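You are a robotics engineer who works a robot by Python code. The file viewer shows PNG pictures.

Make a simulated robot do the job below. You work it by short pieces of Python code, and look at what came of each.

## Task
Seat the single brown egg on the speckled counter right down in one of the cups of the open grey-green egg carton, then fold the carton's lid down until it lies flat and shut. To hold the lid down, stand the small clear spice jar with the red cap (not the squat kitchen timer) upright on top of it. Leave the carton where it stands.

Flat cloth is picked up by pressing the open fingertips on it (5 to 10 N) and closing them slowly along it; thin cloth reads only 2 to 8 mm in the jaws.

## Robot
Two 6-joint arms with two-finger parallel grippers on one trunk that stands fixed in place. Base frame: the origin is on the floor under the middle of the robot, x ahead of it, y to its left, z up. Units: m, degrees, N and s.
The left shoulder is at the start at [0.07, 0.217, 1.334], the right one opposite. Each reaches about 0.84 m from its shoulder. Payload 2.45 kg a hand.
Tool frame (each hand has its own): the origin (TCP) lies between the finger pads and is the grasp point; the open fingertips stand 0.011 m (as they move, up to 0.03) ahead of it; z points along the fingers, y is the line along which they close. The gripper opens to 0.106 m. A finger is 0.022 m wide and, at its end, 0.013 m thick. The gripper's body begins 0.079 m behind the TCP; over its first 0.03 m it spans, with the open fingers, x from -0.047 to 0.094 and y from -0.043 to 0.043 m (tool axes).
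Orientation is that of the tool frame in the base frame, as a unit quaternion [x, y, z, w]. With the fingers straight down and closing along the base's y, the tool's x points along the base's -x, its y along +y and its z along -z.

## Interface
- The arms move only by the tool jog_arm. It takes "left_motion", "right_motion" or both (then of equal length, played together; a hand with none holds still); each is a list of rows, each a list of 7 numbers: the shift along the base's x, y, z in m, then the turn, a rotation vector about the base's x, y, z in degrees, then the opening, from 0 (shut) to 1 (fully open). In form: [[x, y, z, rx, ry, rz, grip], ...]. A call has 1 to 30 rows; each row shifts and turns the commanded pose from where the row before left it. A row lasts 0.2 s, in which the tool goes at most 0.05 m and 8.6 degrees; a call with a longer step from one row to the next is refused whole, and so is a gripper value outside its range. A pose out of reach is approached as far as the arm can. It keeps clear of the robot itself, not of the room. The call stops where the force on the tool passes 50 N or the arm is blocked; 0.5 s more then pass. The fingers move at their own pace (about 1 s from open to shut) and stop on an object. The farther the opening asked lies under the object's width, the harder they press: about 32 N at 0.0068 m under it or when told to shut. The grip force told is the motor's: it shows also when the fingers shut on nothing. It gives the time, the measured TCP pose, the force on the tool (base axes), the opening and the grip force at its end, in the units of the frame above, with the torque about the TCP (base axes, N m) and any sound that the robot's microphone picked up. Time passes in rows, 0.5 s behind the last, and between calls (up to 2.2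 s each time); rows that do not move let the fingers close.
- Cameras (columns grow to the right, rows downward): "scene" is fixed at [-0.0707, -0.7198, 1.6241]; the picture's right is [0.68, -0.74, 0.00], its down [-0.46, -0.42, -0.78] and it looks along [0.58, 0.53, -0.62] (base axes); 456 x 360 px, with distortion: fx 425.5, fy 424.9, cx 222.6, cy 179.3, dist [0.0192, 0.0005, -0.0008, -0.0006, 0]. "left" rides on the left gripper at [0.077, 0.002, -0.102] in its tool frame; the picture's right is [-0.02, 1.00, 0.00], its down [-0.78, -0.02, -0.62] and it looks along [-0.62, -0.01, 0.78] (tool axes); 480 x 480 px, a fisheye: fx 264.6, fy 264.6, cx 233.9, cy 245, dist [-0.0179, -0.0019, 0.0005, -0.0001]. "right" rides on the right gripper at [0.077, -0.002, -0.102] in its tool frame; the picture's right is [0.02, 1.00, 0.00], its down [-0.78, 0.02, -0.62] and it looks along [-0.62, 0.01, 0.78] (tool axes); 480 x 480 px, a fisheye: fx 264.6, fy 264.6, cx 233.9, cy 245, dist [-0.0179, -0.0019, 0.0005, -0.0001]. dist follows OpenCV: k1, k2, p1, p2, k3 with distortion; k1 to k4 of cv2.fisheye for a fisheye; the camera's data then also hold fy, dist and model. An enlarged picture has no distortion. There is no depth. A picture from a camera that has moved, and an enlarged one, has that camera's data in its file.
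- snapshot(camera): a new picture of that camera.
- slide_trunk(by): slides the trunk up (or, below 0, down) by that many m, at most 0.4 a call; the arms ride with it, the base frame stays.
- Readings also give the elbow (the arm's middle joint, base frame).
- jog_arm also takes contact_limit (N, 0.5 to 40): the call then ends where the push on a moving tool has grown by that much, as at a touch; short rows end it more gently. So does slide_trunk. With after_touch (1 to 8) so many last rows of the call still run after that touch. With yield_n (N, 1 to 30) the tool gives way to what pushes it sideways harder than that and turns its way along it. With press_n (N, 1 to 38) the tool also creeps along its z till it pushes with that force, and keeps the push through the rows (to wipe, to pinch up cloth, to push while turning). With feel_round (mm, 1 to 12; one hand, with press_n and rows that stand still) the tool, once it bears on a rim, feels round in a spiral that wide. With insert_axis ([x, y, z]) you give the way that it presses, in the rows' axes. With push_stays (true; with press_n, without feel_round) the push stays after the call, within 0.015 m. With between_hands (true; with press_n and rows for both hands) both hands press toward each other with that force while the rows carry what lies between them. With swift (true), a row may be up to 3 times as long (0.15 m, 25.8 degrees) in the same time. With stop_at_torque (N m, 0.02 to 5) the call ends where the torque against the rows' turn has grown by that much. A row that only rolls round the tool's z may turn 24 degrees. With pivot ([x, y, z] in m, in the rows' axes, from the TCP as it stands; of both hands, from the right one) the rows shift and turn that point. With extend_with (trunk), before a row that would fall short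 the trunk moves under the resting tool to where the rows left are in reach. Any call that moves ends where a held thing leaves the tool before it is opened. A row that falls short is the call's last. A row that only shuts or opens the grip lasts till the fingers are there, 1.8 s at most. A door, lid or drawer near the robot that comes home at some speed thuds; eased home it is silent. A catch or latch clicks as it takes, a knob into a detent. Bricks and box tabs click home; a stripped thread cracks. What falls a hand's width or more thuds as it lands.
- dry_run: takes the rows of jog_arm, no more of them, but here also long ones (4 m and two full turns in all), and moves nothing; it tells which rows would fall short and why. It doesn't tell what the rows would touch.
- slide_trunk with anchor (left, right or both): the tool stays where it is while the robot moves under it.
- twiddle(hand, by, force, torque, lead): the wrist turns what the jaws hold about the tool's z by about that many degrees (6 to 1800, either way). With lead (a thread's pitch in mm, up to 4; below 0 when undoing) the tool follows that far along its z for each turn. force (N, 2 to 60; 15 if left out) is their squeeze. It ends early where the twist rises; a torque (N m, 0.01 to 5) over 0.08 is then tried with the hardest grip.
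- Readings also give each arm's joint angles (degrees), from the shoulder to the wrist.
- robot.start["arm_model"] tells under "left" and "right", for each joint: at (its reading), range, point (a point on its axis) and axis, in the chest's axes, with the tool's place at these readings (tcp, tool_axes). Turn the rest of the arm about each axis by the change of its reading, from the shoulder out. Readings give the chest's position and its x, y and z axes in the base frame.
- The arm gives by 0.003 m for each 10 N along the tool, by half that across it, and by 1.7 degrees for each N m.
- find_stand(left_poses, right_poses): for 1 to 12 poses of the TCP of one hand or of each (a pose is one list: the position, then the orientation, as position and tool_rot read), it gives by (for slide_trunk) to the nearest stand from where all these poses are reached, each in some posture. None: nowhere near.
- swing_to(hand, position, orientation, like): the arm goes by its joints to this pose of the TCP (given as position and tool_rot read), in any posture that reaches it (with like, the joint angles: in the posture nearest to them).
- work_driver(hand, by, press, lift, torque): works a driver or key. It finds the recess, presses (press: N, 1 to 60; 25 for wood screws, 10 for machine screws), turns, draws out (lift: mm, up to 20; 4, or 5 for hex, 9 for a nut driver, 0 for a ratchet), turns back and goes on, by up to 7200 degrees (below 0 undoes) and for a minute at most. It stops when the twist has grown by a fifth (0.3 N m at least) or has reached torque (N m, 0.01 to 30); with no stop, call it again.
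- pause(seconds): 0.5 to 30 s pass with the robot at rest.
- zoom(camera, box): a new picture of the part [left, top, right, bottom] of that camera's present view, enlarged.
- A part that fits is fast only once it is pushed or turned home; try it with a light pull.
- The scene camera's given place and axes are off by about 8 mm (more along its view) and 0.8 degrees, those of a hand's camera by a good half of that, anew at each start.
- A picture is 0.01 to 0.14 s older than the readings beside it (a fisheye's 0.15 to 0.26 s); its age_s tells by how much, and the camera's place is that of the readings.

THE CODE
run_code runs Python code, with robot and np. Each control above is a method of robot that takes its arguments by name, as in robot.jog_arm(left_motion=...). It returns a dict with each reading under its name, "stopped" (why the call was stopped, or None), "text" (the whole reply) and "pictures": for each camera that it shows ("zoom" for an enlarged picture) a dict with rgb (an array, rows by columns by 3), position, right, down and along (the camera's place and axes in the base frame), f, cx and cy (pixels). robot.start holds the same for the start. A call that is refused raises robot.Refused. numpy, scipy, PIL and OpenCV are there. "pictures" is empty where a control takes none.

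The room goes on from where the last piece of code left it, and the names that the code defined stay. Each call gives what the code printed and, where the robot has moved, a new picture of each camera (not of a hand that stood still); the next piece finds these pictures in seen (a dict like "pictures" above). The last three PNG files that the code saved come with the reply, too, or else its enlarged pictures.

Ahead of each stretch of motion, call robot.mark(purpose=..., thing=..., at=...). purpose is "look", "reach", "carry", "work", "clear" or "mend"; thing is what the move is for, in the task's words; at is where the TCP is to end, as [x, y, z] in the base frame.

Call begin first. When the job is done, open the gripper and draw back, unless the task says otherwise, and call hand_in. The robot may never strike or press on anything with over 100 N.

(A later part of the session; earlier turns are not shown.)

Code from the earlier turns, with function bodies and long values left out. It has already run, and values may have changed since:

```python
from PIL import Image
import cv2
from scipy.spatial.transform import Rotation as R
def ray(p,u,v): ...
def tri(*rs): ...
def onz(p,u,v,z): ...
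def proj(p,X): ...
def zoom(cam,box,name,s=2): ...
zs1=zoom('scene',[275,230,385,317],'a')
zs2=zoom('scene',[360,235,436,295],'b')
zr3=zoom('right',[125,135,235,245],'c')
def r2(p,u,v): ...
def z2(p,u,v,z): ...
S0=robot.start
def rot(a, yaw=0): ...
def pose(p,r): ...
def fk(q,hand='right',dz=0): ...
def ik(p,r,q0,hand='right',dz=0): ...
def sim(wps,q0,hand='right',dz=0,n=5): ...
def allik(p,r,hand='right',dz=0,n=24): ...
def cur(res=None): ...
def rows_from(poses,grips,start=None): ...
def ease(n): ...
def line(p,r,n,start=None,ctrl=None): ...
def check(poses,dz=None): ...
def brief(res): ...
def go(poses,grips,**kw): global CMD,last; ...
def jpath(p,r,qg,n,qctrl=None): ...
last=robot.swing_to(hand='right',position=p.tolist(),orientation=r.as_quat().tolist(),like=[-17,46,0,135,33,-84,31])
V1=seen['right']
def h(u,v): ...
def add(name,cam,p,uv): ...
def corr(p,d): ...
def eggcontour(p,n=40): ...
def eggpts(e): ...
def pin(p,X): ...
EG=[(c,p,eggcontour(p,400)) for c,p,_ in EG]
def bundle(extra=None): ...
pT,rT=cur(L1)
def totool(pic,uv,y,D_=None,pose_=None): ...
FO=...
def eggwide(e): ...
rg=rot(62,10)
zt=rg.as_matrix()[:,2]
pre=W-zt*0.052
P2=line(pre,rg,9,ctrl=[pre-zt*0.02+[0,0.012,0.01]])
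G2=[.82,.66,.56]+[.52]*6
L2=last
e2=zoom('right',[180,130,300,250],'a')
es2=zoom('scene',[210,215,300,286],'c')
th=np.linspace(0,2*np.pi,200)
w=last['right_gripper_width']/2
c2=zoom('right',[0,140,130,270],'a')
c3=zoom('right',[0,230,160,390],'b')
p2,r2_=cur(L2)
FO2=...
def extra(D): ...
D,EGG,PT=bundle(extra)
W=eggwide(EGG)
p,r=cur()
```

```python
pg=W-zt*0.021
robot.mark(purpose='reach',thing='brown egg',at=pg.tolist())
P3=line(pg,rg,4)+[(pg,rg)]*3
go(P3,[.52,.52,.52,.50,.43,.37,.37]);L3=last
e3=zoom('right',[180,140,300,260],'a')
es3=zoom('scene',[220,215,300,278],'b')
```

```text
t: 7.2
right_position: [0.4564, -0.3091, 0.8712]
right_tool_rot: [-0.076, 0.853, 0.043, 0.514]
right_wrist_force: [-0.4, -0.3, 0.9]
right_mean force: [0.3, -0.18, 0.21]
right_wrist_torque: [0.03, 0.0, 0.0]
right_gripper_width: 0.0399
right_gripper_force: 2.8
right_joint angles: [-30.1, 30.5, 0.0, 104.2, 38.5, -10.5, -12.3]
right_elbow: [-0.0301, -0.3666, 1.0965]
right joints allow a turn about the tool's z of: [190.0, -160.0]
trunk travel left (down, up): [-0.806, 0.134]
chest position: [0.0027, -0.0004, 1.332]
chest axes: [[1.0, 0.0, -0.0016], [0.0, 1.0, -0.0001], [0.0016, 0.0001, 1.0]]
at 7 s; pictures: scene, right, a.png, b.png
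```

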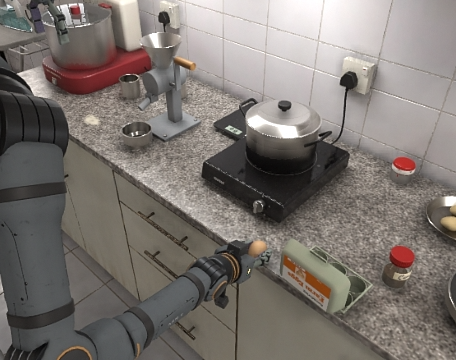

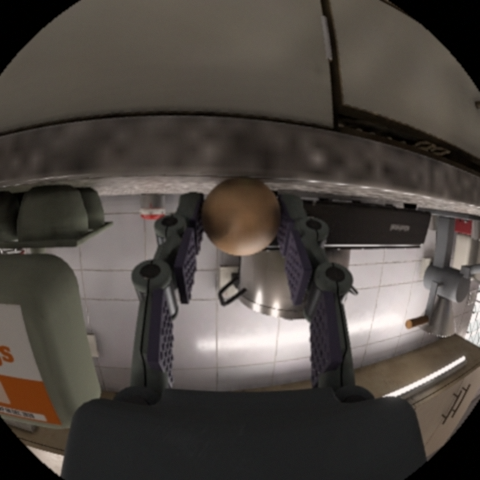

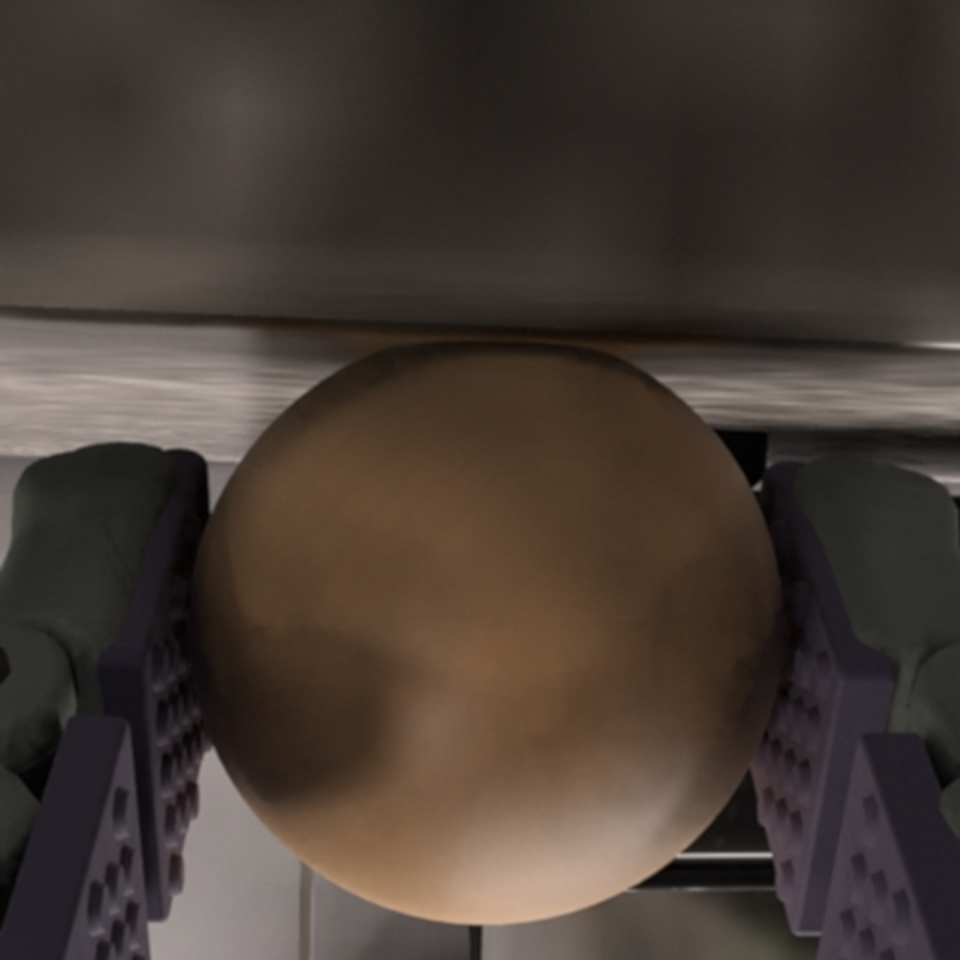

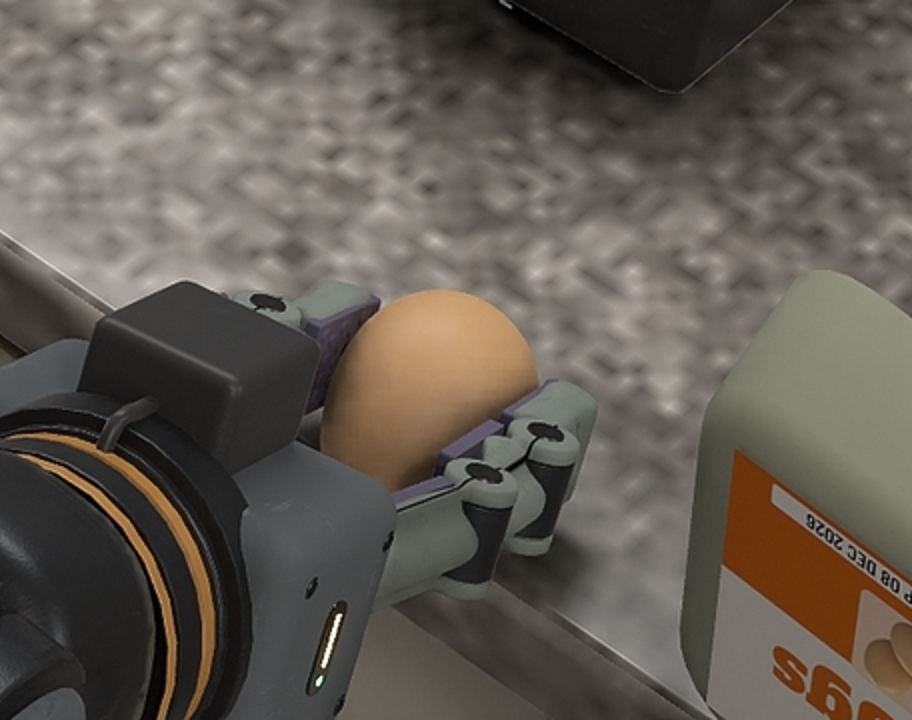

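```python
zc=corr(zr3,D['r'])
cups=[onz(zc,*h(*uv),0.874) for uv in [(746,586),(554,568),(358,548)]];print(cups)
print('posts',[onz(zc,*h(*uv),0.90) for uv in [(645,515),(440,495)]])
p,r=cur();Wt=r.inv().apply(W-p);Et=r.inv().apply(R.from_euler('ZY',[EGG[3],-EGG[4]]).apply([1,0,0]));print(Wt,Et)
def boxpts(lo,hi,n=7):
    g=np.stack(np.meshgrid(*[np.linspace(a,b,n) for a,b in zip(lo,hi)]),-1).reshape(-1,3);return g
def handpts(w=0.04): return np.vstack([boxpts([-.047,-.045,-.11],[.096,.045,-.079]),boxpts([-.055,-.06,-.17],[.05,.06,-.10]),boxpts([.05,-.03,-.135],[.105,.03,-.09]),boxpts([-.045,-.045,-.25],[.045,.045,-.17]),boxpts([-.013,-w/2-.032,-.079],[.013,w/2+.032,0]),boxpts([-.011,-w/2-.013,0],[.011,w/2+.013,.029])])
OB={'lid':([.415,-.55,.87],[.468,-.39,.987]),'counter':([.448,-1,.8],[1.1,1,.839]),'plate':([.55,-.28,.83],[.86,0.02,.915]),'pot':([.59,-.30,.9],[.86,0,1.08])}
def clear(poses,w=0.04,OB=OB):
    H=handpts(w)
    for p,r in poses:
        X=r.apply(H)+p
        print(np.round(p,3),{k:round(float(np.linalg.norm(np.maximum(np.maximum(np.array(lo)-X,X-np.array(hi)),0),axis=1).min()),3) for k,(lo,hi) in OB.items()})
rp=rot(-31,66);print('egg axis',rp.apply(Et))
pa=np.r_[cups[0][:2],0.918]-rp.apply(Wt)
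def bez(P,s):
    P=[np.array(a,float) for a in P]
    while len(P)>1: P=[a+(b-a)*s for a,b in zip(P,P[1:])]
    return P[0]
P4=[(pg,rg)]
for s in ease(21):
    a,yaw=bez([[62,10],[50,20],[-20,70],[-31,66]],s)
    P4.append((bez([pg,[0.47,-0.30,0.99],[0.54,-0.35,0.975],pa],s),rot(a,yaw)))
clear(P4);check(P4)
rw=np.array(rows_from(P4,[.34]*22));print(np.linalg.norm(rw[:,:3],axis=1).max(),np.linalg.norm(rw[:,3:6],axis=1).max())
print(robot.dry_run(right_motion=rows_from(P4+[(pa-[0,0,.033],rp)],[.34]*23))['text'])
```

```text
[array([ 0.5398, -0.4261,  0.874 ]), array([ 0.5364, -0.4761,  0.874 ]), array([ 0.5326, -0.5267,  0.874 ])]
posts [array([ 0.5074, -0.4472,  0.9   ]), array([ 0.504 , -0.4964,  0.9   ])]
[0.00122117 0.00005378 0.02113999] [-0.54171235  0.00059056  0.84056373]
egg axis [ 0.01223845  0.02893996 -0.99950623]
[ 0.456 -0.309  0.87 ] {'lid': 0.015, 'counter': 0.008, 'plate': 0.067, 'pot': 0.108}
[ 0.457 -0.309  0.88 ] {'lid': 0.013, 'counter': 0.017, 'plate': 0.066, 'pot': 0.104}
[ 0.459 -0.308  0.89 ] {'lid': 0.011, 'counter': 0.027, 'plate': 0.064, 'pot': 0.1}
[ 0.462 -0.308  0.902] {'lid': 0.008, 'counter': 0.038, 'plate': 0.062, 'pot': 0.096}
[ 0.465 -0.309  0.914] {'lid': 0.005, 'counter': 0.048, 'plate': 0.06, 'pot': 0.093}
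[ 0.469 -0.31   0.925] {'lid': 0.004, 'counter': 0.059, 'plate': 0.057, 'pot': 0.088}
[ 0.474 -0.312  0.935] {'lid': 0.003, 'counter': 0.068, 'plate': 0.055, 'pot': 0.083}
[ 0.48  -0.315  0.944] {'lid': 0.0, 'counter': 0.076, 'plate': 0.053, 'pot': 0.078}
[ 0.486 -0.32   0.951] {'lid': 0.0, 'counter': 0.082, 'plate': 0.053, 'pot': 0.074}
[ 0.493 -0.325  0.957] {'lid': 0.0, 'counter': 0.087, 'plate': 0.054, 'pot': 0.07}
[ 0.5   -0.331  0.961] {'lid': 0.018, 'counter': 0.091, 'plate': 0.056, 'pot': 0.068}
[ 0.507 -0.338  0.963] {'lid': 0.035, 'counter': 0.094, 'plate': 0.059, 'pot': 0.051}
[ 0.514 -0.346  0.964] {'lid': 0.049, 'counter': 0.095, 'plate': 0.064, 'pot': 0.037}
[ 0.521 -0.354  0.963] {'lid': 0.047, 'counter': 0.095, 'plate': 0.07, 'pot': 0.025}
[ 0.526 -0.362  0.961] {'lid': 0.039, 'counter': 0.092, 'plate': 0.077, 'pot': 0.013}
[ 0.532 -0.371  0.958] {'lid': 0.032, 'counter': 0.088, 'plate': 0.086, 'pot': 0.005}
[ 0.536 -0.38   0.955] {'lid': 0.028, 'counter': 0.085, 'plate': 0.09, 'pot': 0.0}
[ 0.539 -0.388  0.951] {'lid': 0.023, 'counter': 0.081, 'plate': 0.095, 'pot': 0.0}
[ 0.541 -0.396  0.946] {'lid': 0.022, 'counter': 0.077, 'plate': 0.088, 'pot': 0.0}
[ 0.543 -0.404  0.942] {'lid': 0.023, 'counter': 0.073, 'plate': 0.083, 'pot': 0.0}
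[ 0.544 -0.41   0.939] {'lid': 0.024, 'counter': 0.069, 'plate': 0.08, 'pot': 0.0}
[ 0.545 -0.415  0.935] {'lid': 0.025, 'counter': 0.066, 'plate': 0.078, 'pot': 0.0}
[ 0.456 -0.309  0.87 ] [-30.  30.   0. 104.  41. -11. -15.] 0.0
[ 0.457 -0.309  0.88 ] [-30.  33.   0. 106.  37. -13.  -9.] 0.0
[ 0.459 -0.308  0.89 ] [-30.  36.   0. 108.  36. -16.  -5.] 0.0
[ 0.462 -0.308  0.902] [-30.  40.   0. 110.  37. -20.  -2.] 0.0
[ 0.465 -0.309  0.914] [-29.  44.   0. 112.  40. -24.  -2.] 0.0
[ 0.469 -0.31   0.925] [-27.  49.   0. 113.  46. -30.  -3.] 0.0
[ 0.474 -0.312  0.935] [-23.  52.   0. 113.  52. -38.  -8.] 0.0
[ 0.48  -0.315  0.944] [-17.  52.   0. 112.  57. -49. -13.] 0.0
[ 0.486 -0.32   0.951] [ -9.  49.   0. 109.  58. -62. -19.] 0.0
[ 0.493 -0.325  0.957] [ -1.  43.   0. 105.  55. -77. -26.] 0.0
[ 0.5   -0.331  0.961] [  7.  37.   0. 101.  49. -90. -33.] 0.0
[ 0.507 -0.338  0.963] [  15.   31.    0.   95.   40. -101.  -41.] 0.0
[ 0.514 -0.346  0.964] [  21.   26.    0.   90.   29. -108.  -49.] 0.0
[ 0.521 -0.354  0.963] [  25.   21.    0.   85.   18. -112.  -57.] 0.0
[ 0.526 -0.362  0.961] [  28.   18.    0.   80.    8. -113.  -64.] 0.0
[ 0.532 -0.371  0.958] [  31.   16.    0.   76.   -0. -113.  -69.] 0.0
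[ 0.536 -0.38   0.955] [  32.   14.    0.   72.   -7. -111.  -73.] 0.0
[ 0.539 -0.388  0.951] [  34.   12.    0.   69.  -12. -110.  -76.] 0.0
[ 0.541 -0.396  0.946] [  35.   12.    0.   66.  -16. -108.  -77.] 0.0
[ 0.543 -0.404  0.942] [  35.   11.    0.   63.  -19. -107.  -78.] 0.0
[ 0.544 -0.41   0.939] [  36.   11.    0.   61.  -20. -105.  -78.] 0.0
[ 0.545 -0.415  0.935] [  37.   11.    0.   59.  -21. -104.  -77.] 0.0
0.0121286067696709 8.666610946822686
every row is in reach
at 7 s; pictures: scene
```

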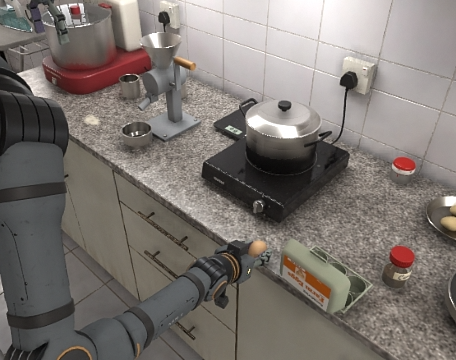

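```python
sc=corr(S0['pictures']['scene'],D['s']);v0=corr(S0['pictures']['right'],D['r']);v1=corr(V1,D['r'])
print('knob',tri(ray(sc,285,104),ray(v0,337,340),ray(v1,312,371)))
print('handle',tri(ray(sc,330,133),ray(v0,274,333),ray(v1,236,351)))
print('plate corner',tri(ray(sc,284,207),ray(v0,274,232),ray(v1,233,243)))
for z in (1.0,1.02): print('rim',onz(sc,246,118,z),onz(sc,320,122,z),onz(sc,283,138,z),onz(v0,290,330,z),onz(v0,330,299,z))
del OB['pot']
P4=[(pg,rg)]
for s in ease(23):
    a,yaw=bez([[62,10],[40,2],[-15,55],[-31,66]],s)
    P4.append((bez([pg,[0.475,-0.28,0.975],[0.55,-0.34,0.975],pa],s),rot(a,yaw)))
clear(P4);check(P4)
rw=np.array(rows_from(P4,[.34]*24));print(np.linalg.norm(rw[:,:3],axis=1).max(),np.linalg.norm(rw[:,3:6],axis=1).max())
print(robot.dry_run(right_motion=rows_from(P4+[(pa-[0,0,.033],rp)],[.34]*25))['text'])
```

```text
knob (array([ 0.77  , -0.1357,  1.0692]), [0.0021, 0.0024, 0.0004])
handle (array([ 0.7919, -0.2717,  1.0282]), [0.0002, 0.0003, 0.0002])
plate corner (array([ 0.6002, -0.2844,  0.9041]), [0.0017, 0.0018, 0.0018])
rim [ 0.7365 -0.0323  1.    ] [ 0.8652 -0.1975  1.    ] [ 0.7254 -0.1735  1.    ] [ 0.8231 -0.2246  1.    ] [ 0.7045 -0.1566  1.    ]
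rim [ 0.7098 -0.0547  1.02  ] [ 0.8342 -0.2146  1.02  ] [ 0.699  -0.1914  1.02  ] [ 0.7922 -0.2332  1.02  ] [ 0.6804 -0.1691  1.02  ]
[ 0.456 -0.309  0.87 ] {'lid': 0.015, 'counter': 0.008, 'plate': 0.067}
[ 0.457 -0.307  0.878] {'lid': 0.015, 'counter': 0.015, 'plate': 0.065}
[ 0.46  -0.305  0.886] {'lid': 0.017, 'counter': 0.023, 'plate': 0.063}
[ 0.462 -0.303  0.896] {'lid': 0.018, 'counter': 0.031, 'plate': 0.06}
[ 0.466 -0.302  0.905] {'lid': 0.018, 'counter': 0.04, 'plate': 0.057}
[ 0.47  -0.302  0.915] {'lid': 0.017, 'counter': 0.048, 'plate': 0.054}
[ 0.475 -0.302  0.924] {'lid': 0.014, 'counter': 0.056, 'plate': 0.051}
[ 0.48  -0.303  0.932] {'lid': 0.009, 'counter': 0.064, 'plate': 0.047}
[ 0.486 -0.306  0.94 ] {'lid': 0.009, 'counter': 0.071, 'plate': 0.044}
[ 0.493 -0.309  0.946] {'lid': 0.003, 'counter': 0.077, 'plate': 0.042}
[ 0.499 -0.314  0.951] {'lid': 0.005, 'counter': 0.081, 'plate': 0.041}
[ 0.506 -0.32   0.955] {'lid': 0.017, 'counter': 0.086, 'plate': 0.042}
[ 0.513 -0.327  0.958] {'lid': 0.032, 'counter': 0.089, 'plate': 0.044}
[ 0.519 -0.334  0.96 ] {'lid': 0.044, 'counter': 0.091, 'plate': 0.047}
[ 0.525 -0.342  0.96 ] {'lid': 0.054, 'counter': 0.092, 'plate': 0.053}
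[ 0.53  -0.351  0.959] {'lid': 0.057, 'counter': 0.09, 'plate': 0.059}
[ 0.535 -0.36   0.957] {'lid': 0.049, 'counter': 0.088, 'plate': 0.068}
[ 0.538 -0.37   0.955] {'lid': 0.041, 'counter': 0.085, 'plate': 0.077}
[ 0.541 -0.379  0.952] {'lid': 0.037, 'counter': 0.082, 'plate': 0.082}
[ 0.543 -0.387  0.949] {'lid': 0.03, 'counter': 0.079, 'plate': 0.089}
[ 0.544 -0.396  0.945] {'lid': 0.026, 'counter': 0.075, 'plate': 0.085}
[ 0.545 -0.403  0.942] {'lid': 0.025, 'counter': 0.072, 'plate': 0.082}
[ 0.545 -0.41   0.938] {'lid': 0.025, 'counter': 0.069, 'plate': 0.079}
[ 0.545 -0.415  0.935] {'lid': 0.025, 'counter': 0.066, 'plate': 0.078}
[ 0.456 -0.309  0.87 ] [-30.  30.   0. 104.  41. -11. -15.] 0.0
[ 0.457 -0.307  0.878] [-30.  31.   0. 106.  31. -14.  -3.] 0.0
[ 0.46  -0.305  0.886] [-30.  32.   0. 109.  26. -19.   3.] 0.0
[ 0.462 -0.303  0.896] [-29.  34.   0. 112.  24. -24.   7.] 0.0
[ 0.466 -0.302  0.905] [-28.  36.   0. 114.  25. -30.   8.] 0.0
[ 0.47  -0.302  0.915] [-25.  38.   0. 115.  28. -37.   8.] 0.0
[ 0.475 -0.302  0.924] [-22.  40.   0. 116.  33. -45.   6.] 0.0
[ 0.48  -0.303  0.932] [-17.  41.   0. 116.  37. -54.   2.] 0.0
[ 0.486 -0.306  0.94 ] [-11.  40.   0. 114.  41. -63.  -2.] 0.0
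[ 0.493 -0.309  0.946] [ -5.  38.   0. 111.  42. -74.  -8.] 0.0
[ 0.499 -0.314  0.951] [  2.  34.   0. 106.  41. -84. -14.] 0.0
[ 0.506 -0.32   0.955] [  9.  30.   0. 101.  38. -94. -21.] 0.0
[ 0.513 -0.327  0.958] [  15.   27.    0.   96.   33. -102.  -29.] 0.0
[ 0.519 -0.334  0.96 ] [  21.   23.    0.   90.   26. -107.  -37.] 0.0
[ 0.525 -0.342  0.96 ] [  25.   20.    0.   84.   18. -111.  -45.] 0.0
[ 0.53  -0.351  0.959] [  29.   18.    0.   79.   11. -113.  -52.] 0.0
[ 0.535 -0.36   0.957] [  32.   16.    0.   74.    3. -113.  -58.] 0.0
[ 0.538 -0.37   0.955] [  34.   14.    0.   70.   -3. -112.  -64.] 0.0
[ 0.541 -0.379  0.952] [  35.   13.    0.   67.   -8. -111.  -68.] 0.0
[ 0.543 -0.387  0.949] [  36.   12.    0.   64.  -12. -110.  -71.] 0.0
[ 0.544 -0.396  0.945] [  36.   12.    0.   62.  -16. -108.  -74.] 0.0
[ 0.545 -0.403  0.942] [  37.   11.    0.   61.  -18. -107.  -75.] 0.0
[ 0.545 -0.41   0.938] [  37.   11.    0.   60.  -20. -105.  -77.] 0.0
[ 0.545 -0.415  0.935] [  37.   11.    0.   59.  -21. -104.  -77.] 0.0
0.010409325497644482 7.48331346216982
every row is in reach
at 7 s; pictures: scene
```

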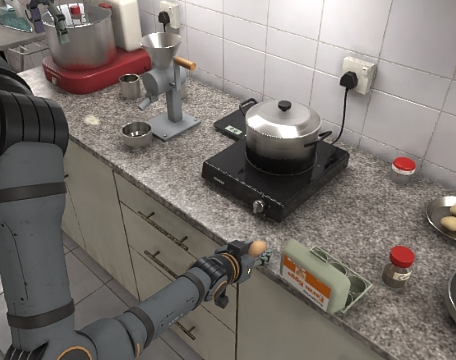

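```python
P4=[(pg,rg)]
for s in ease(23):
    a,yaw=bez([[62,10],[38,0],[-15,52],[-31,66]],s)
    P4.append((bez([pg,[0.48,-0.265,0.985],[0.555,-0.33,0.968],pa],s),rot(a,yaw)))
clear(P4[3:14])
t=robot.dry_run(right_motion=rows_from(P4,[.341]*24))['text'];print(t)
assert 'every row' in t
robot.mark(purpose='carry',thing='brown egg',at=(pa-[0,0,.033]).tolist())
go(P4,.341);L4=last
e4=zoom('right',[150,120,330,300],'a')
es4=zoom('scene',[285,215,365,278],'b')
```

```text
[ 0.463 -0.3    0.898] {'lid': 0.022, 'counter': 0.033, 'plate': 0.059}
[ 0.467 -0.297  0.908] {'lid': 0.023, 'counter': 0.042, 'plate': 0.055}
[ 0.472 -0.296  0.918] {'lid': 0.023, 'counter': 0.051, 'plate': 0.051}
[ 0.477 -0.295  0.927] {'lid': 0.021, 'counter': 0.059, 'plate': 0.046}
[ 0.483 -0.295  0.935] {'lid': 0.018, 'counter': 0.067, 'plate': 0.042}
[ 0.489 -0.297  0.943] {'lid': 0.016, 'counter': 0.074, 'plate': 0.039}
[ 0.496 -0.3    0.949] {'lid': 0.014, 'counter': 0.079, 'plate': 0.037}
[ 0.503 -0.305  0.954] {'lid': 0.006, 'counter': 0.084, 'plate': 0.036}
[ 0.51  -0.31   0.957] {'lid': 0.02, 'counter': 0.087, 'plate': 0.036}
[ 0.517 -0.317  0.959] {'lid': 0.034, 'counter': 0.089, 'plate': 0.037}
[ 0.523 -0.325  0.96 ] {'lid': 0.045, 'counter': 0.091, 'plate': 0.039}
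every row is in reach
t: 12.7
right_position: [0.5454, -0.4153, 0.9356]
right_tool_rot: [-0.528, 0.806, -0.144, -0.225]
right_wrist_force: [0.2, -0.4, 0.4]
right_wrist_torque: [-0.01, -0.01, 0.01]
right_gripper_width: 0.0399
right_gripper_force: 13.0
right_joint angles: [36.4, 11.5, 0.0, 59.8, -21.1, -105.1, -78.0]
right_elbow: [0.2662, -0.2773, 1.1161]
right joints allow a turn about the tool's z of: [250.0, -90.0]
trunk travel left (down, up): [-0.806, 0.134]
chest position: [0.0054, 0.0007, 1.3312]
chest axes: [[1.0, 0.0, -0.0029], [0.0, 1.0, -0.0001], [0.0029, 0.0001, 1.0]]
at 13 s; pictures: scene, right, a.png, b.png
```

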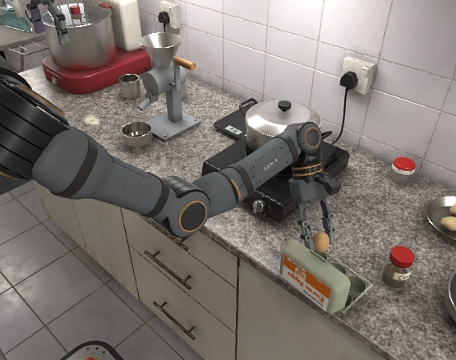

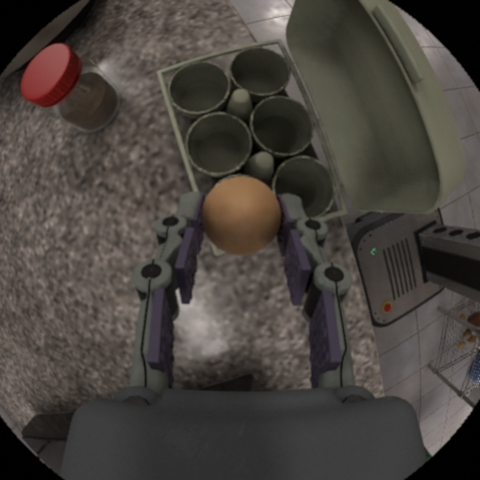

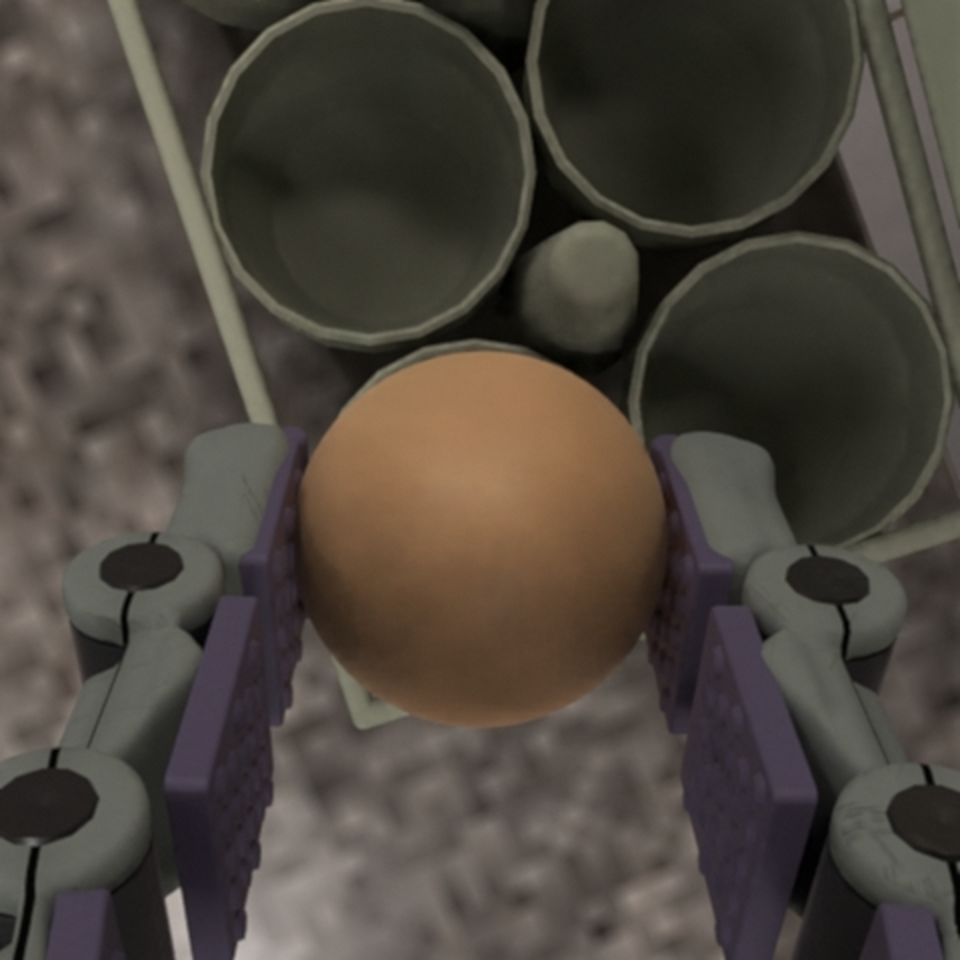

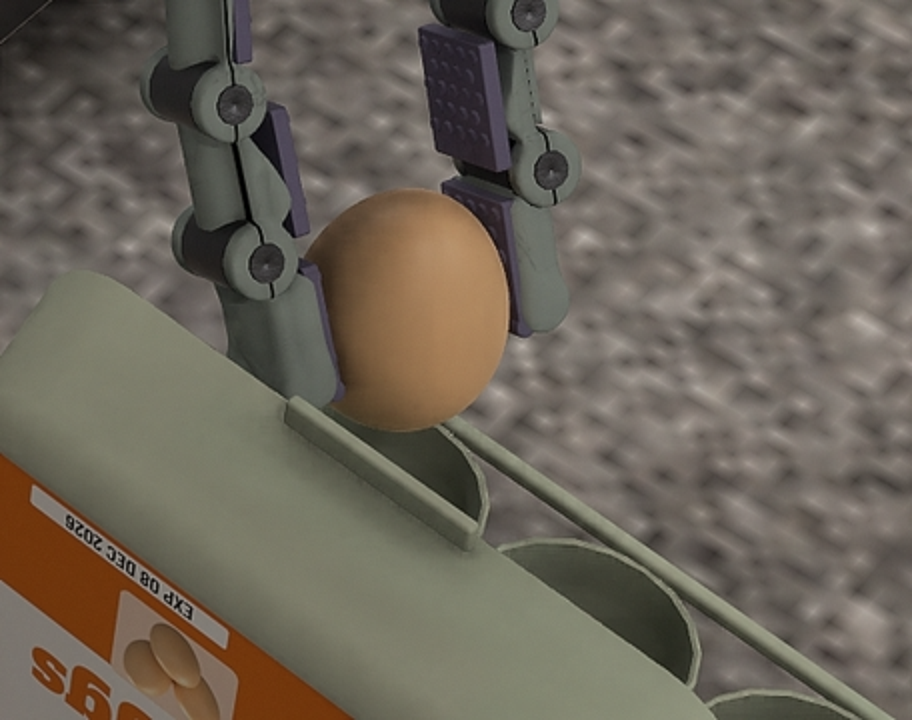

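```python
V4=seen['right']
c4=zoom('right',[140,30,360,250],'a')
j4=zoom('right',[10,30,130,150],'b')
l4=zoom('right',[250,0,480,230],'c')
```

```text
at 13 s; pictures: a.png, b.png, c.png
```

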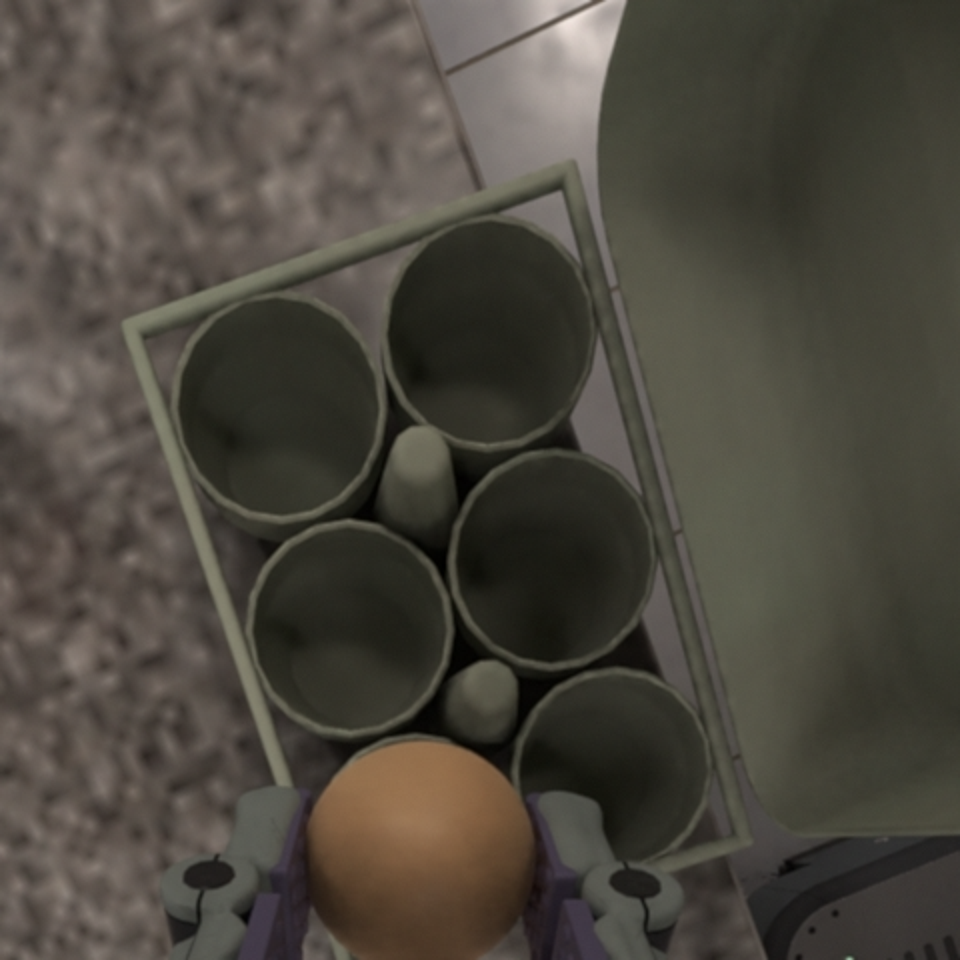

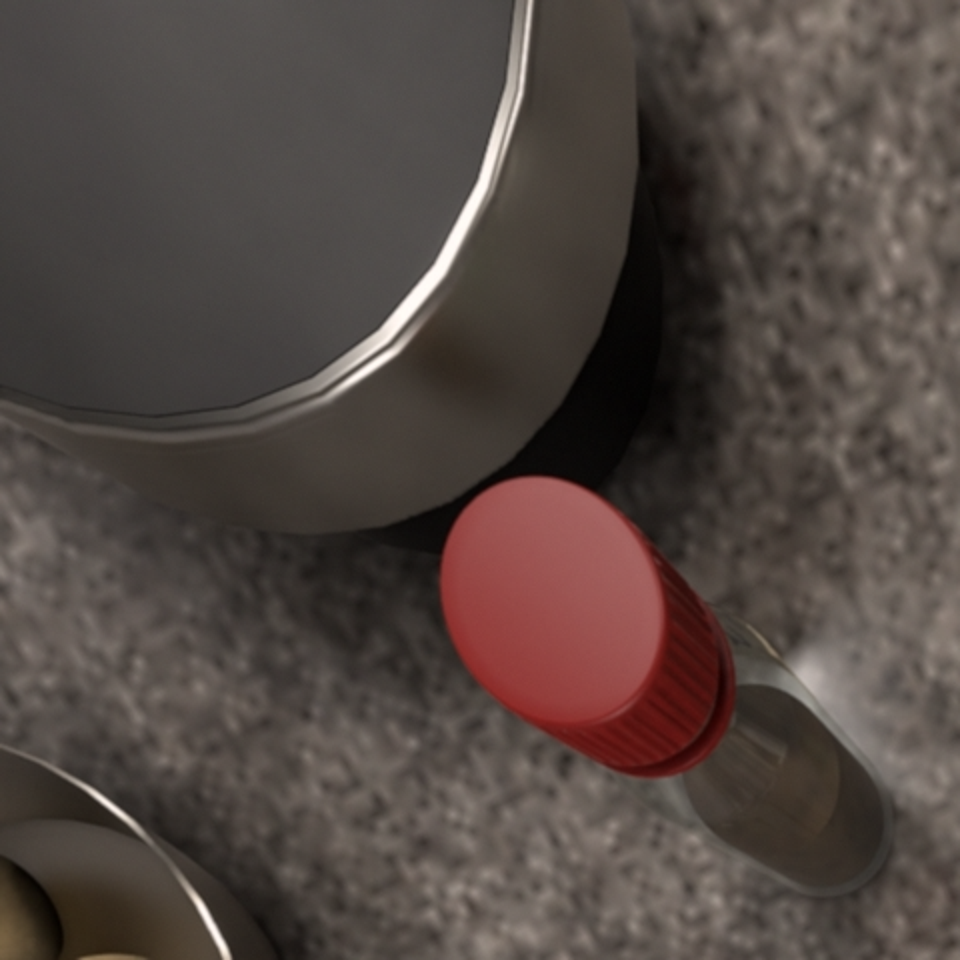

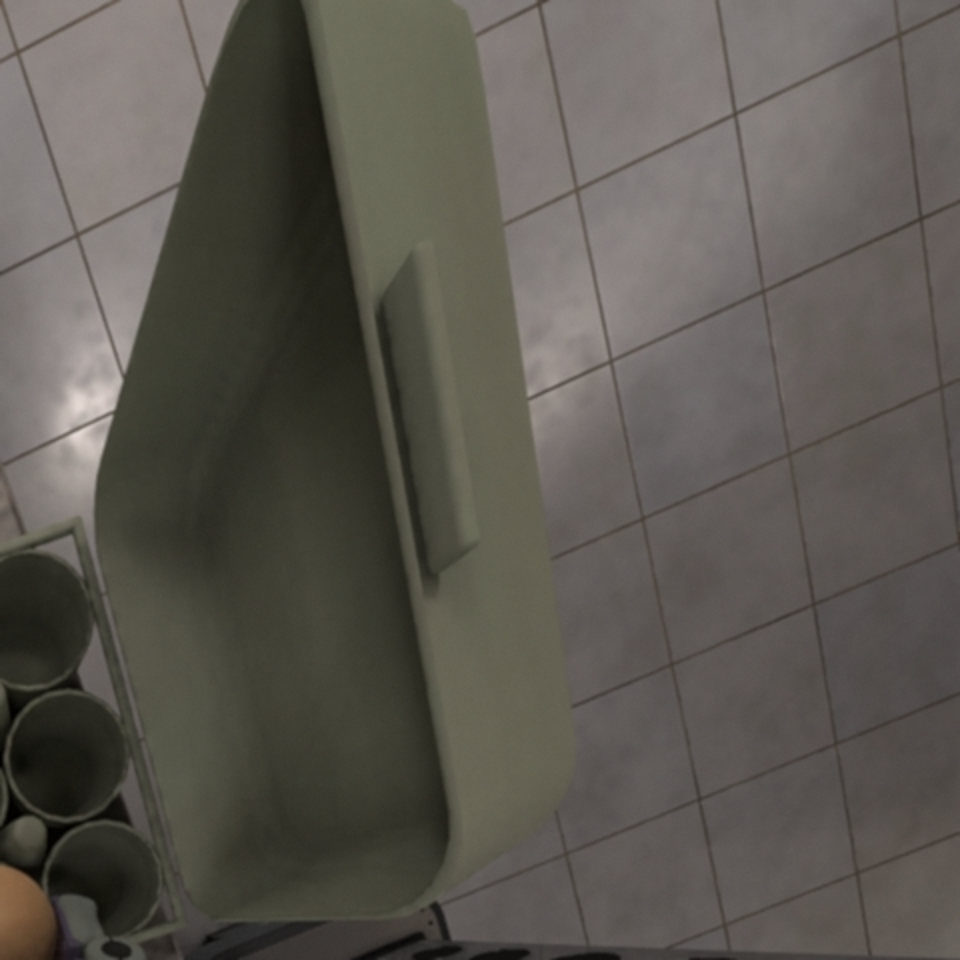

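```python
add('far-y','r',c4,h(133,328));add('near+y','r',c4,h(743,842));add('far+y','r',e4,h(365,716))
add('near-y','r',c4,h(567,173));add('near-y','s',zs1,h(566,682))
add('tab+y','r',l4,h(470,544));add('tab-y','r',l4,h(423,245));add('cap','r',j4,h(553,599))
add('post+','r',c4,h(494,680));add('post+','r',zr3,h(645,517))
add('post-','r',c4,h(420,444));add('post-','r',zr3,h(440,497))
D,EGG,PT=bundle(extra)
cc=corr(c4,D['r'])
zrim=np.mean([PT[k][2] for k in('far-y','far+y','near+y','near-y')]);print(zrim)
C={k:onz(cc,*h(*uv),zrim+.001) for k,uv in dict(f3=(280,410),f2=(351,629),n3=(490,333),n2=(552,560),n1=(612,767)).items()};print(C)
cup=(2*C['f2']-C['f3']+C['f2']+C['n1']-C['n2'])/2;print('cup',cup,2*C['f2']-C['f3'])
print('cup dia',np.linalg.norm(onz(cc,*h(254,629),zrim)-onz(cc,*h(447,629),zrim)))
p,r=cur();Wn=p+r.apply(Wt);print('egg',Wn,onz(corr(e4,D['r']),*h(484,539),Wn[2]))
print('tips',p+r.apply([[sx*.011,sy*.026,.029] for sx in(1,-1) for sy in (1,-1)]))
```

```text
cost 135.12568519030083 214
r [-2.9  0.3 -0.2] [ 0.1  -0.72 -0.  ] [0.3 0.3 0.4]
s [-11.5  13.4 -21.4] [ 0.37 -0.43  0.09] [2.6 2.8 2.4]
egg [ 0.4686 -0.3075  0.8609] [9.2 5.7] [0.0283 0.0207 0.1621] [0.0003 0.0003 0.0002]
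far-y [ 0.5539 -0.56    0.8723]
far+y [ 0.5667 -0.4066  0.8745]
lab top+y [ 0.4236 -0.4128  0.9648]
lab top-y [ 0.4142 -0.5286  0.9619]
lab bot-y [ 0.4134 -0.5293  0.8928]
lab bot+y [ 0.4252 -0.4124  0.8918]
tab+y [ 0.4518 -0.4541  0.9846]
tab-y [ 0.4478 -0.4941  0.9844]
near+y [ 0.465  -0.3966  0.8729]
cap [ 0.626  -0.5826  0.9288]
pic1 [ 0.4209 -0.4432  0.9551]
near-y [ 0.4513 -0.5518  0.8713]
post+ [ 0.5104 -0.4545  0.8885]
post- [ 0.5068 -0.5054  0.8882]
0.8727529595131116
{'f3': array([ 0.5303, -0.5307,  0.8738]), 'f2': array([ 0.5343, -0.4806,  0.8738]), 'n3': array([ 0.4802, -0.5272,  0.8738]), 'n2': array([ 0.4849, -0.4767,  0.8738]), 'n1': array([ 0.4888, -0.427 ,  0.8738])}
cup [ 0.53825 -0.4307   0.8738 ] [ 0.5383 -0.4305  0.8738]
cup dia 0.04576166517949277
egg [ 0.54048045 -0.42617113  0.91810686] [ 0.5407 -0.426   0.9181]
tips [[ 0.51171925 -0.42715514  0.91654579]
 [ 0.55935836 -0.44799823  0.91626119]
 [ 0.51922208 -0.40985196  0.9052185 ]
 [ 0.56686118 -0.43069505  0.9049339 ]]
at 13 s; pictures: none, as the robot has not moved
```

```python
pb=pa+np.array([-0.0023,-0.0044,-0.031])
robot.mark(purpose='carry',thing='brown egg',at=pb.tolist())
P5=line(pb,rp,8,ctrl=[pb+[0,0,0.024],pb+[0,0,0.012]])
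go(P5,.341,contact_limit=2.5)
e5=zoom('right',[150,120,330,300],'a')
es5=zoom('scene',[295,225,371,285],'b')
```

```text
t: 14.9
right_position: [0.5433, -0.4214, 0.9049]
right_tool_rot: [-0.526, 0.807, -0.145, -0.226]
right_wrist_force: [0.3, -0.2, 1.3]
right_wrist_torque: [-0.05, -0.03, -0.01]
right_gripper_width: 0.0399
right_gripper_force: 13.3
right_joint angles: [36.1, 11.4, 0.0, 54.9, -20.7, -100.1, -75.8]
right_elbow: [0.2638, -0.2773, 1.1149]
right joints allow a turn about the tool's z of: [240.0, -90.0]
trunk travel left (down, up): [-0.806, 0.134]
chest position: [0.0052, 0.0008, 1.3313]
chest axes: [[1.0, 0.0, -0.0028], [0.0, 1.0, -0.0002], [0.0028, 0.0002, 1.0]]
at 15 s; pictures: scene, right, a.png, b.png
```

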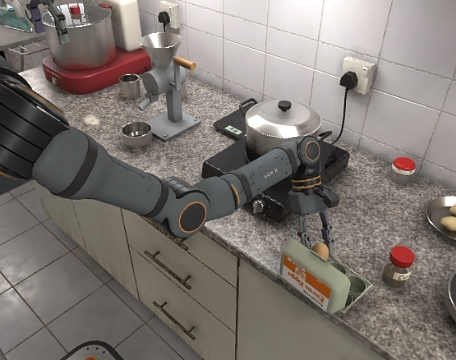

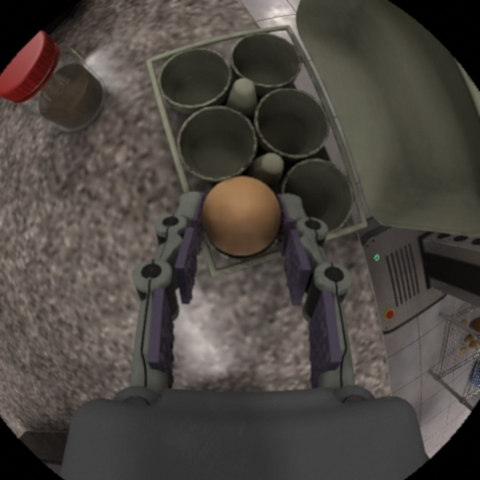

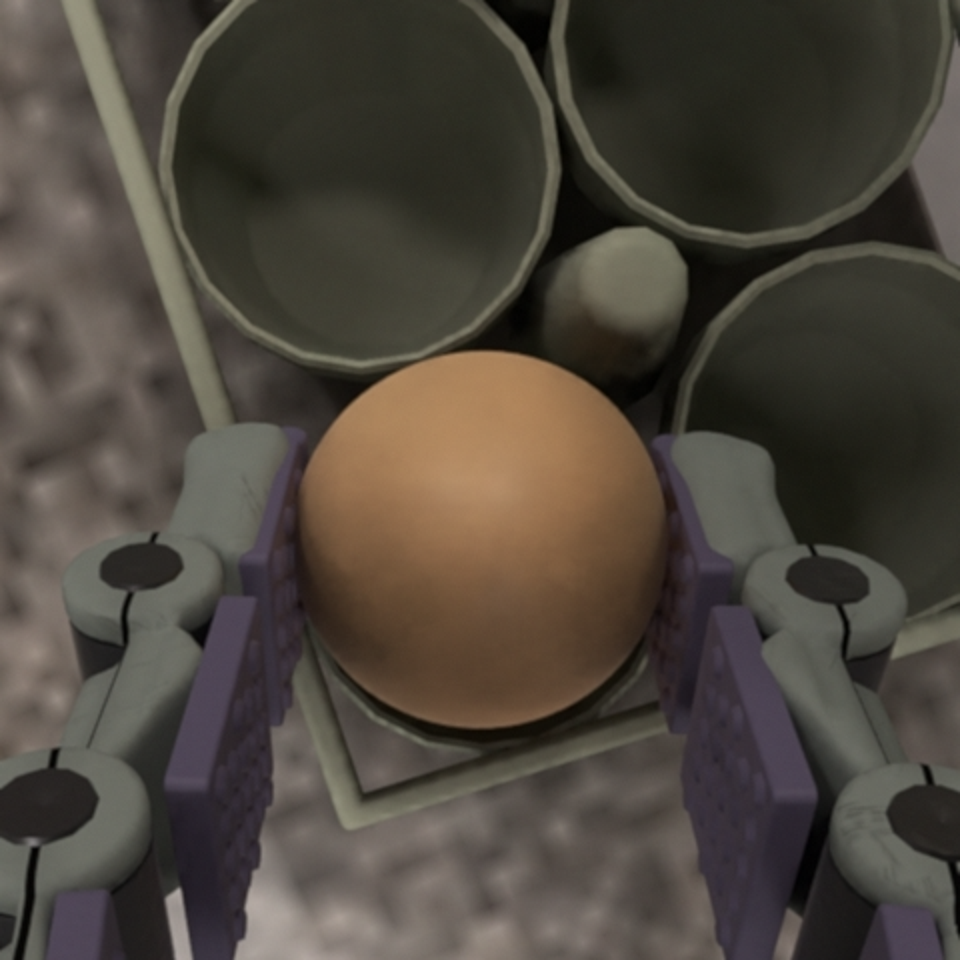

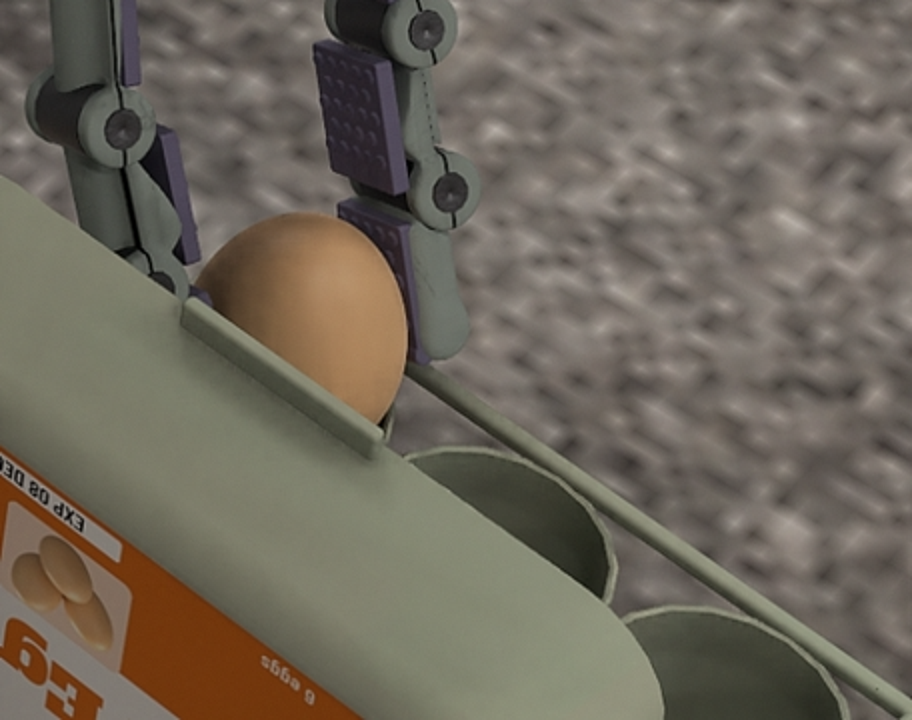

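```python
L5=last;V5=seen['right']
js=corr(zs2,D['s']);jr=corr(j4,D['r'])
cap=PT['cap']
print('cap s',[onz(js,*h(*uv),cap[2]) for uv in [(376,200),(654,262),(475,130),(555,325)]])
print('cap r',[onz(jr,*h(*uv),cap[2]) for uv in [(441,580),(665,620),(535,476),(572,722)]])
def circ(c,r,n=60):
    a=np.linspace(0,2*np.pi,n);return np.array(c)+np.stack([r*np.cos(a),r*np.sin(a),0*a],1)
def overlay(p,curves,name):
    im=cv2.resize(p['rgb'],None,fx=2,fy=2,interpolation=cv2.INTER_CUBIC)
    for c in curves: cv2.polylines(im,[np.round(proj(p,c)*2+.5).astype(np.int32)],False,(0,255,255),1,cv2.LINE_AA)
    Image.fromarray(im).save(name+'.png')
cv=[circ(cap,.025),circ([*cap[:2],cap[2]-.016],.025),circ([*cap[:2],0.843],.029),circ([*cap[:2],0.895],.029)]
overlay(js,cv,'a');overlay(jr,cv,'b')
q0=np.array(last['right_joint angles'],float)
for a in (-35,-45,-55):
  for nm,c,ys in (('jar',[0.626,-0.582,0.885],(100,115,130)),('over',[0.45,-0.60,1.0],(95,110,125)),('start',[0.378,-0.469,1.0],(85,100,115)),('end',[0.51,-0.479,0.957],(85,100,115))):
    o=[]
    for yaw in ys:
        r=rot(a,yaw);q,e=ik(np.array(c)-r.apply([0,0,.013]),r,q0,dz=-0.003);o+=[yaw,q.round(0),round(e,1)]
    print(a,nm,*o)
```

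```text
cap s [array([ 0.6152, -0.5608,  0.9288]), array([ 0.6349, -0.6042,  0.9288]), array([ 0.6438, -0.5663,  0.9288]), array([ 0.6087, -0.5975,  0.9288])]
cap r [array([ 0.6463, -0.5947,  0.9288]), array([ 0.606 , -0.5697,  0.9288]), array([ 0.6177, -0.6037,  0.9288]), array([ 0.6349, -0.56  ,  0.9288])]
-35 jar 100 [  57.   22.    0.   11.  -23.  -54. -106.] 11.5 115 [  46.   25.    0.   30.  -11.  -55. -125.] 0.0 130 [  36.   29.    0.   43.    2.  -53. -143.] 0.0
-35 over 95 [  5.  55.   0.  93.  20. -95. -96.] 0.0 110 [ -9.  71.   0.  99.  35. -79. -96.] 0.0 125 [-25.  90.   0. 100.  47. -59. -95.] 12.2
-35 start 85 [  -6.   48.    0.  119.   15. -115.  -76.] 5.2 100 [ -15.   62.    0.  124.   25. -104.  -75.] 0.0 115 [-30.  90.   0. 128.  37. -83. -64.] 10.8
-35 end 85 [  22.   21.    0.   82.  -16. -104.  -97.] 0.0 100 [  15.   25.    0.   91.  -10.  -98. -107.] 0.0 115 [   8.   31.    0.   98.   -1.  -91. -115.] 0.0
-45 jar 100 [ 55.  19.   0.  11. -38. -52. -95.] 8.5 115 [  38.   23.    0.   38.  -23.  -53. -115.] 0.0 130 [  28.   27.    0.   51.   -7.  -47. -133.] 0.0
-45 over 95 [  4.  49.   0.  96.   4. -95. -96.] 0.0 110 [-11.  66.   0. 103.  19. -80. -92.] 0.0 125 [-30.  90.   0. 105.  29. -60. -80.] 12.6
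-45 start 85 [  -4.   30.    0.  117.  -17. -115.  -91.] 8.4 100 [ -13.   42.    0.  125.   -4. -108.  -90.] 0.0 115 [-31.  77.   0. 131.  18. -91. -68.] 0.0
-45 end 85 [  22.   15.    0.   81.  -31. -101.  -97.] 0.0 100 [  13.   19.    0.   92.  -25.  -94. -107.] 0.0 115 [   5.   25.    0.  100.  -15.  -86. -114.] 0.0
-55 jar 100 [ 53.  17.   0.  11. -52. -52. -83.] 10.8 115 [  35.   20.    0.   40.  -38.  -49. -103.] 0.0 130 [  24.   26.    0.   53.  -23.  -40. -120.] 0.0
-55 over 95 [  3.  42.   0.  96. -13. -93. -96.] 0.0 110 [-12.  57.   0. 104.   1. -81. -92.] 0.0 125 [-36.  90.   0. 108.  12. -63. -66.] 6.2
-55 start 85 [  -4.   20.    0.  114.  -38. -112.  -99.] 0.0 100 [ -14.   28.    0.  123.  -29. -103. -100.] 0.0 115 [-27.  48.   0. 130. -14. -94. -90.] 0.0
-55 end 85 [ 21.  11.   0.  77. -45. -97. -95.] 0.0 100 [  11.   14.    0.   90.  -40.  -88. -105.] 0.0 115 [   2.   20.    0.  100.  -31.  -79. -112.] 0.0
at 15 s; pictures: a.png, b.png
```

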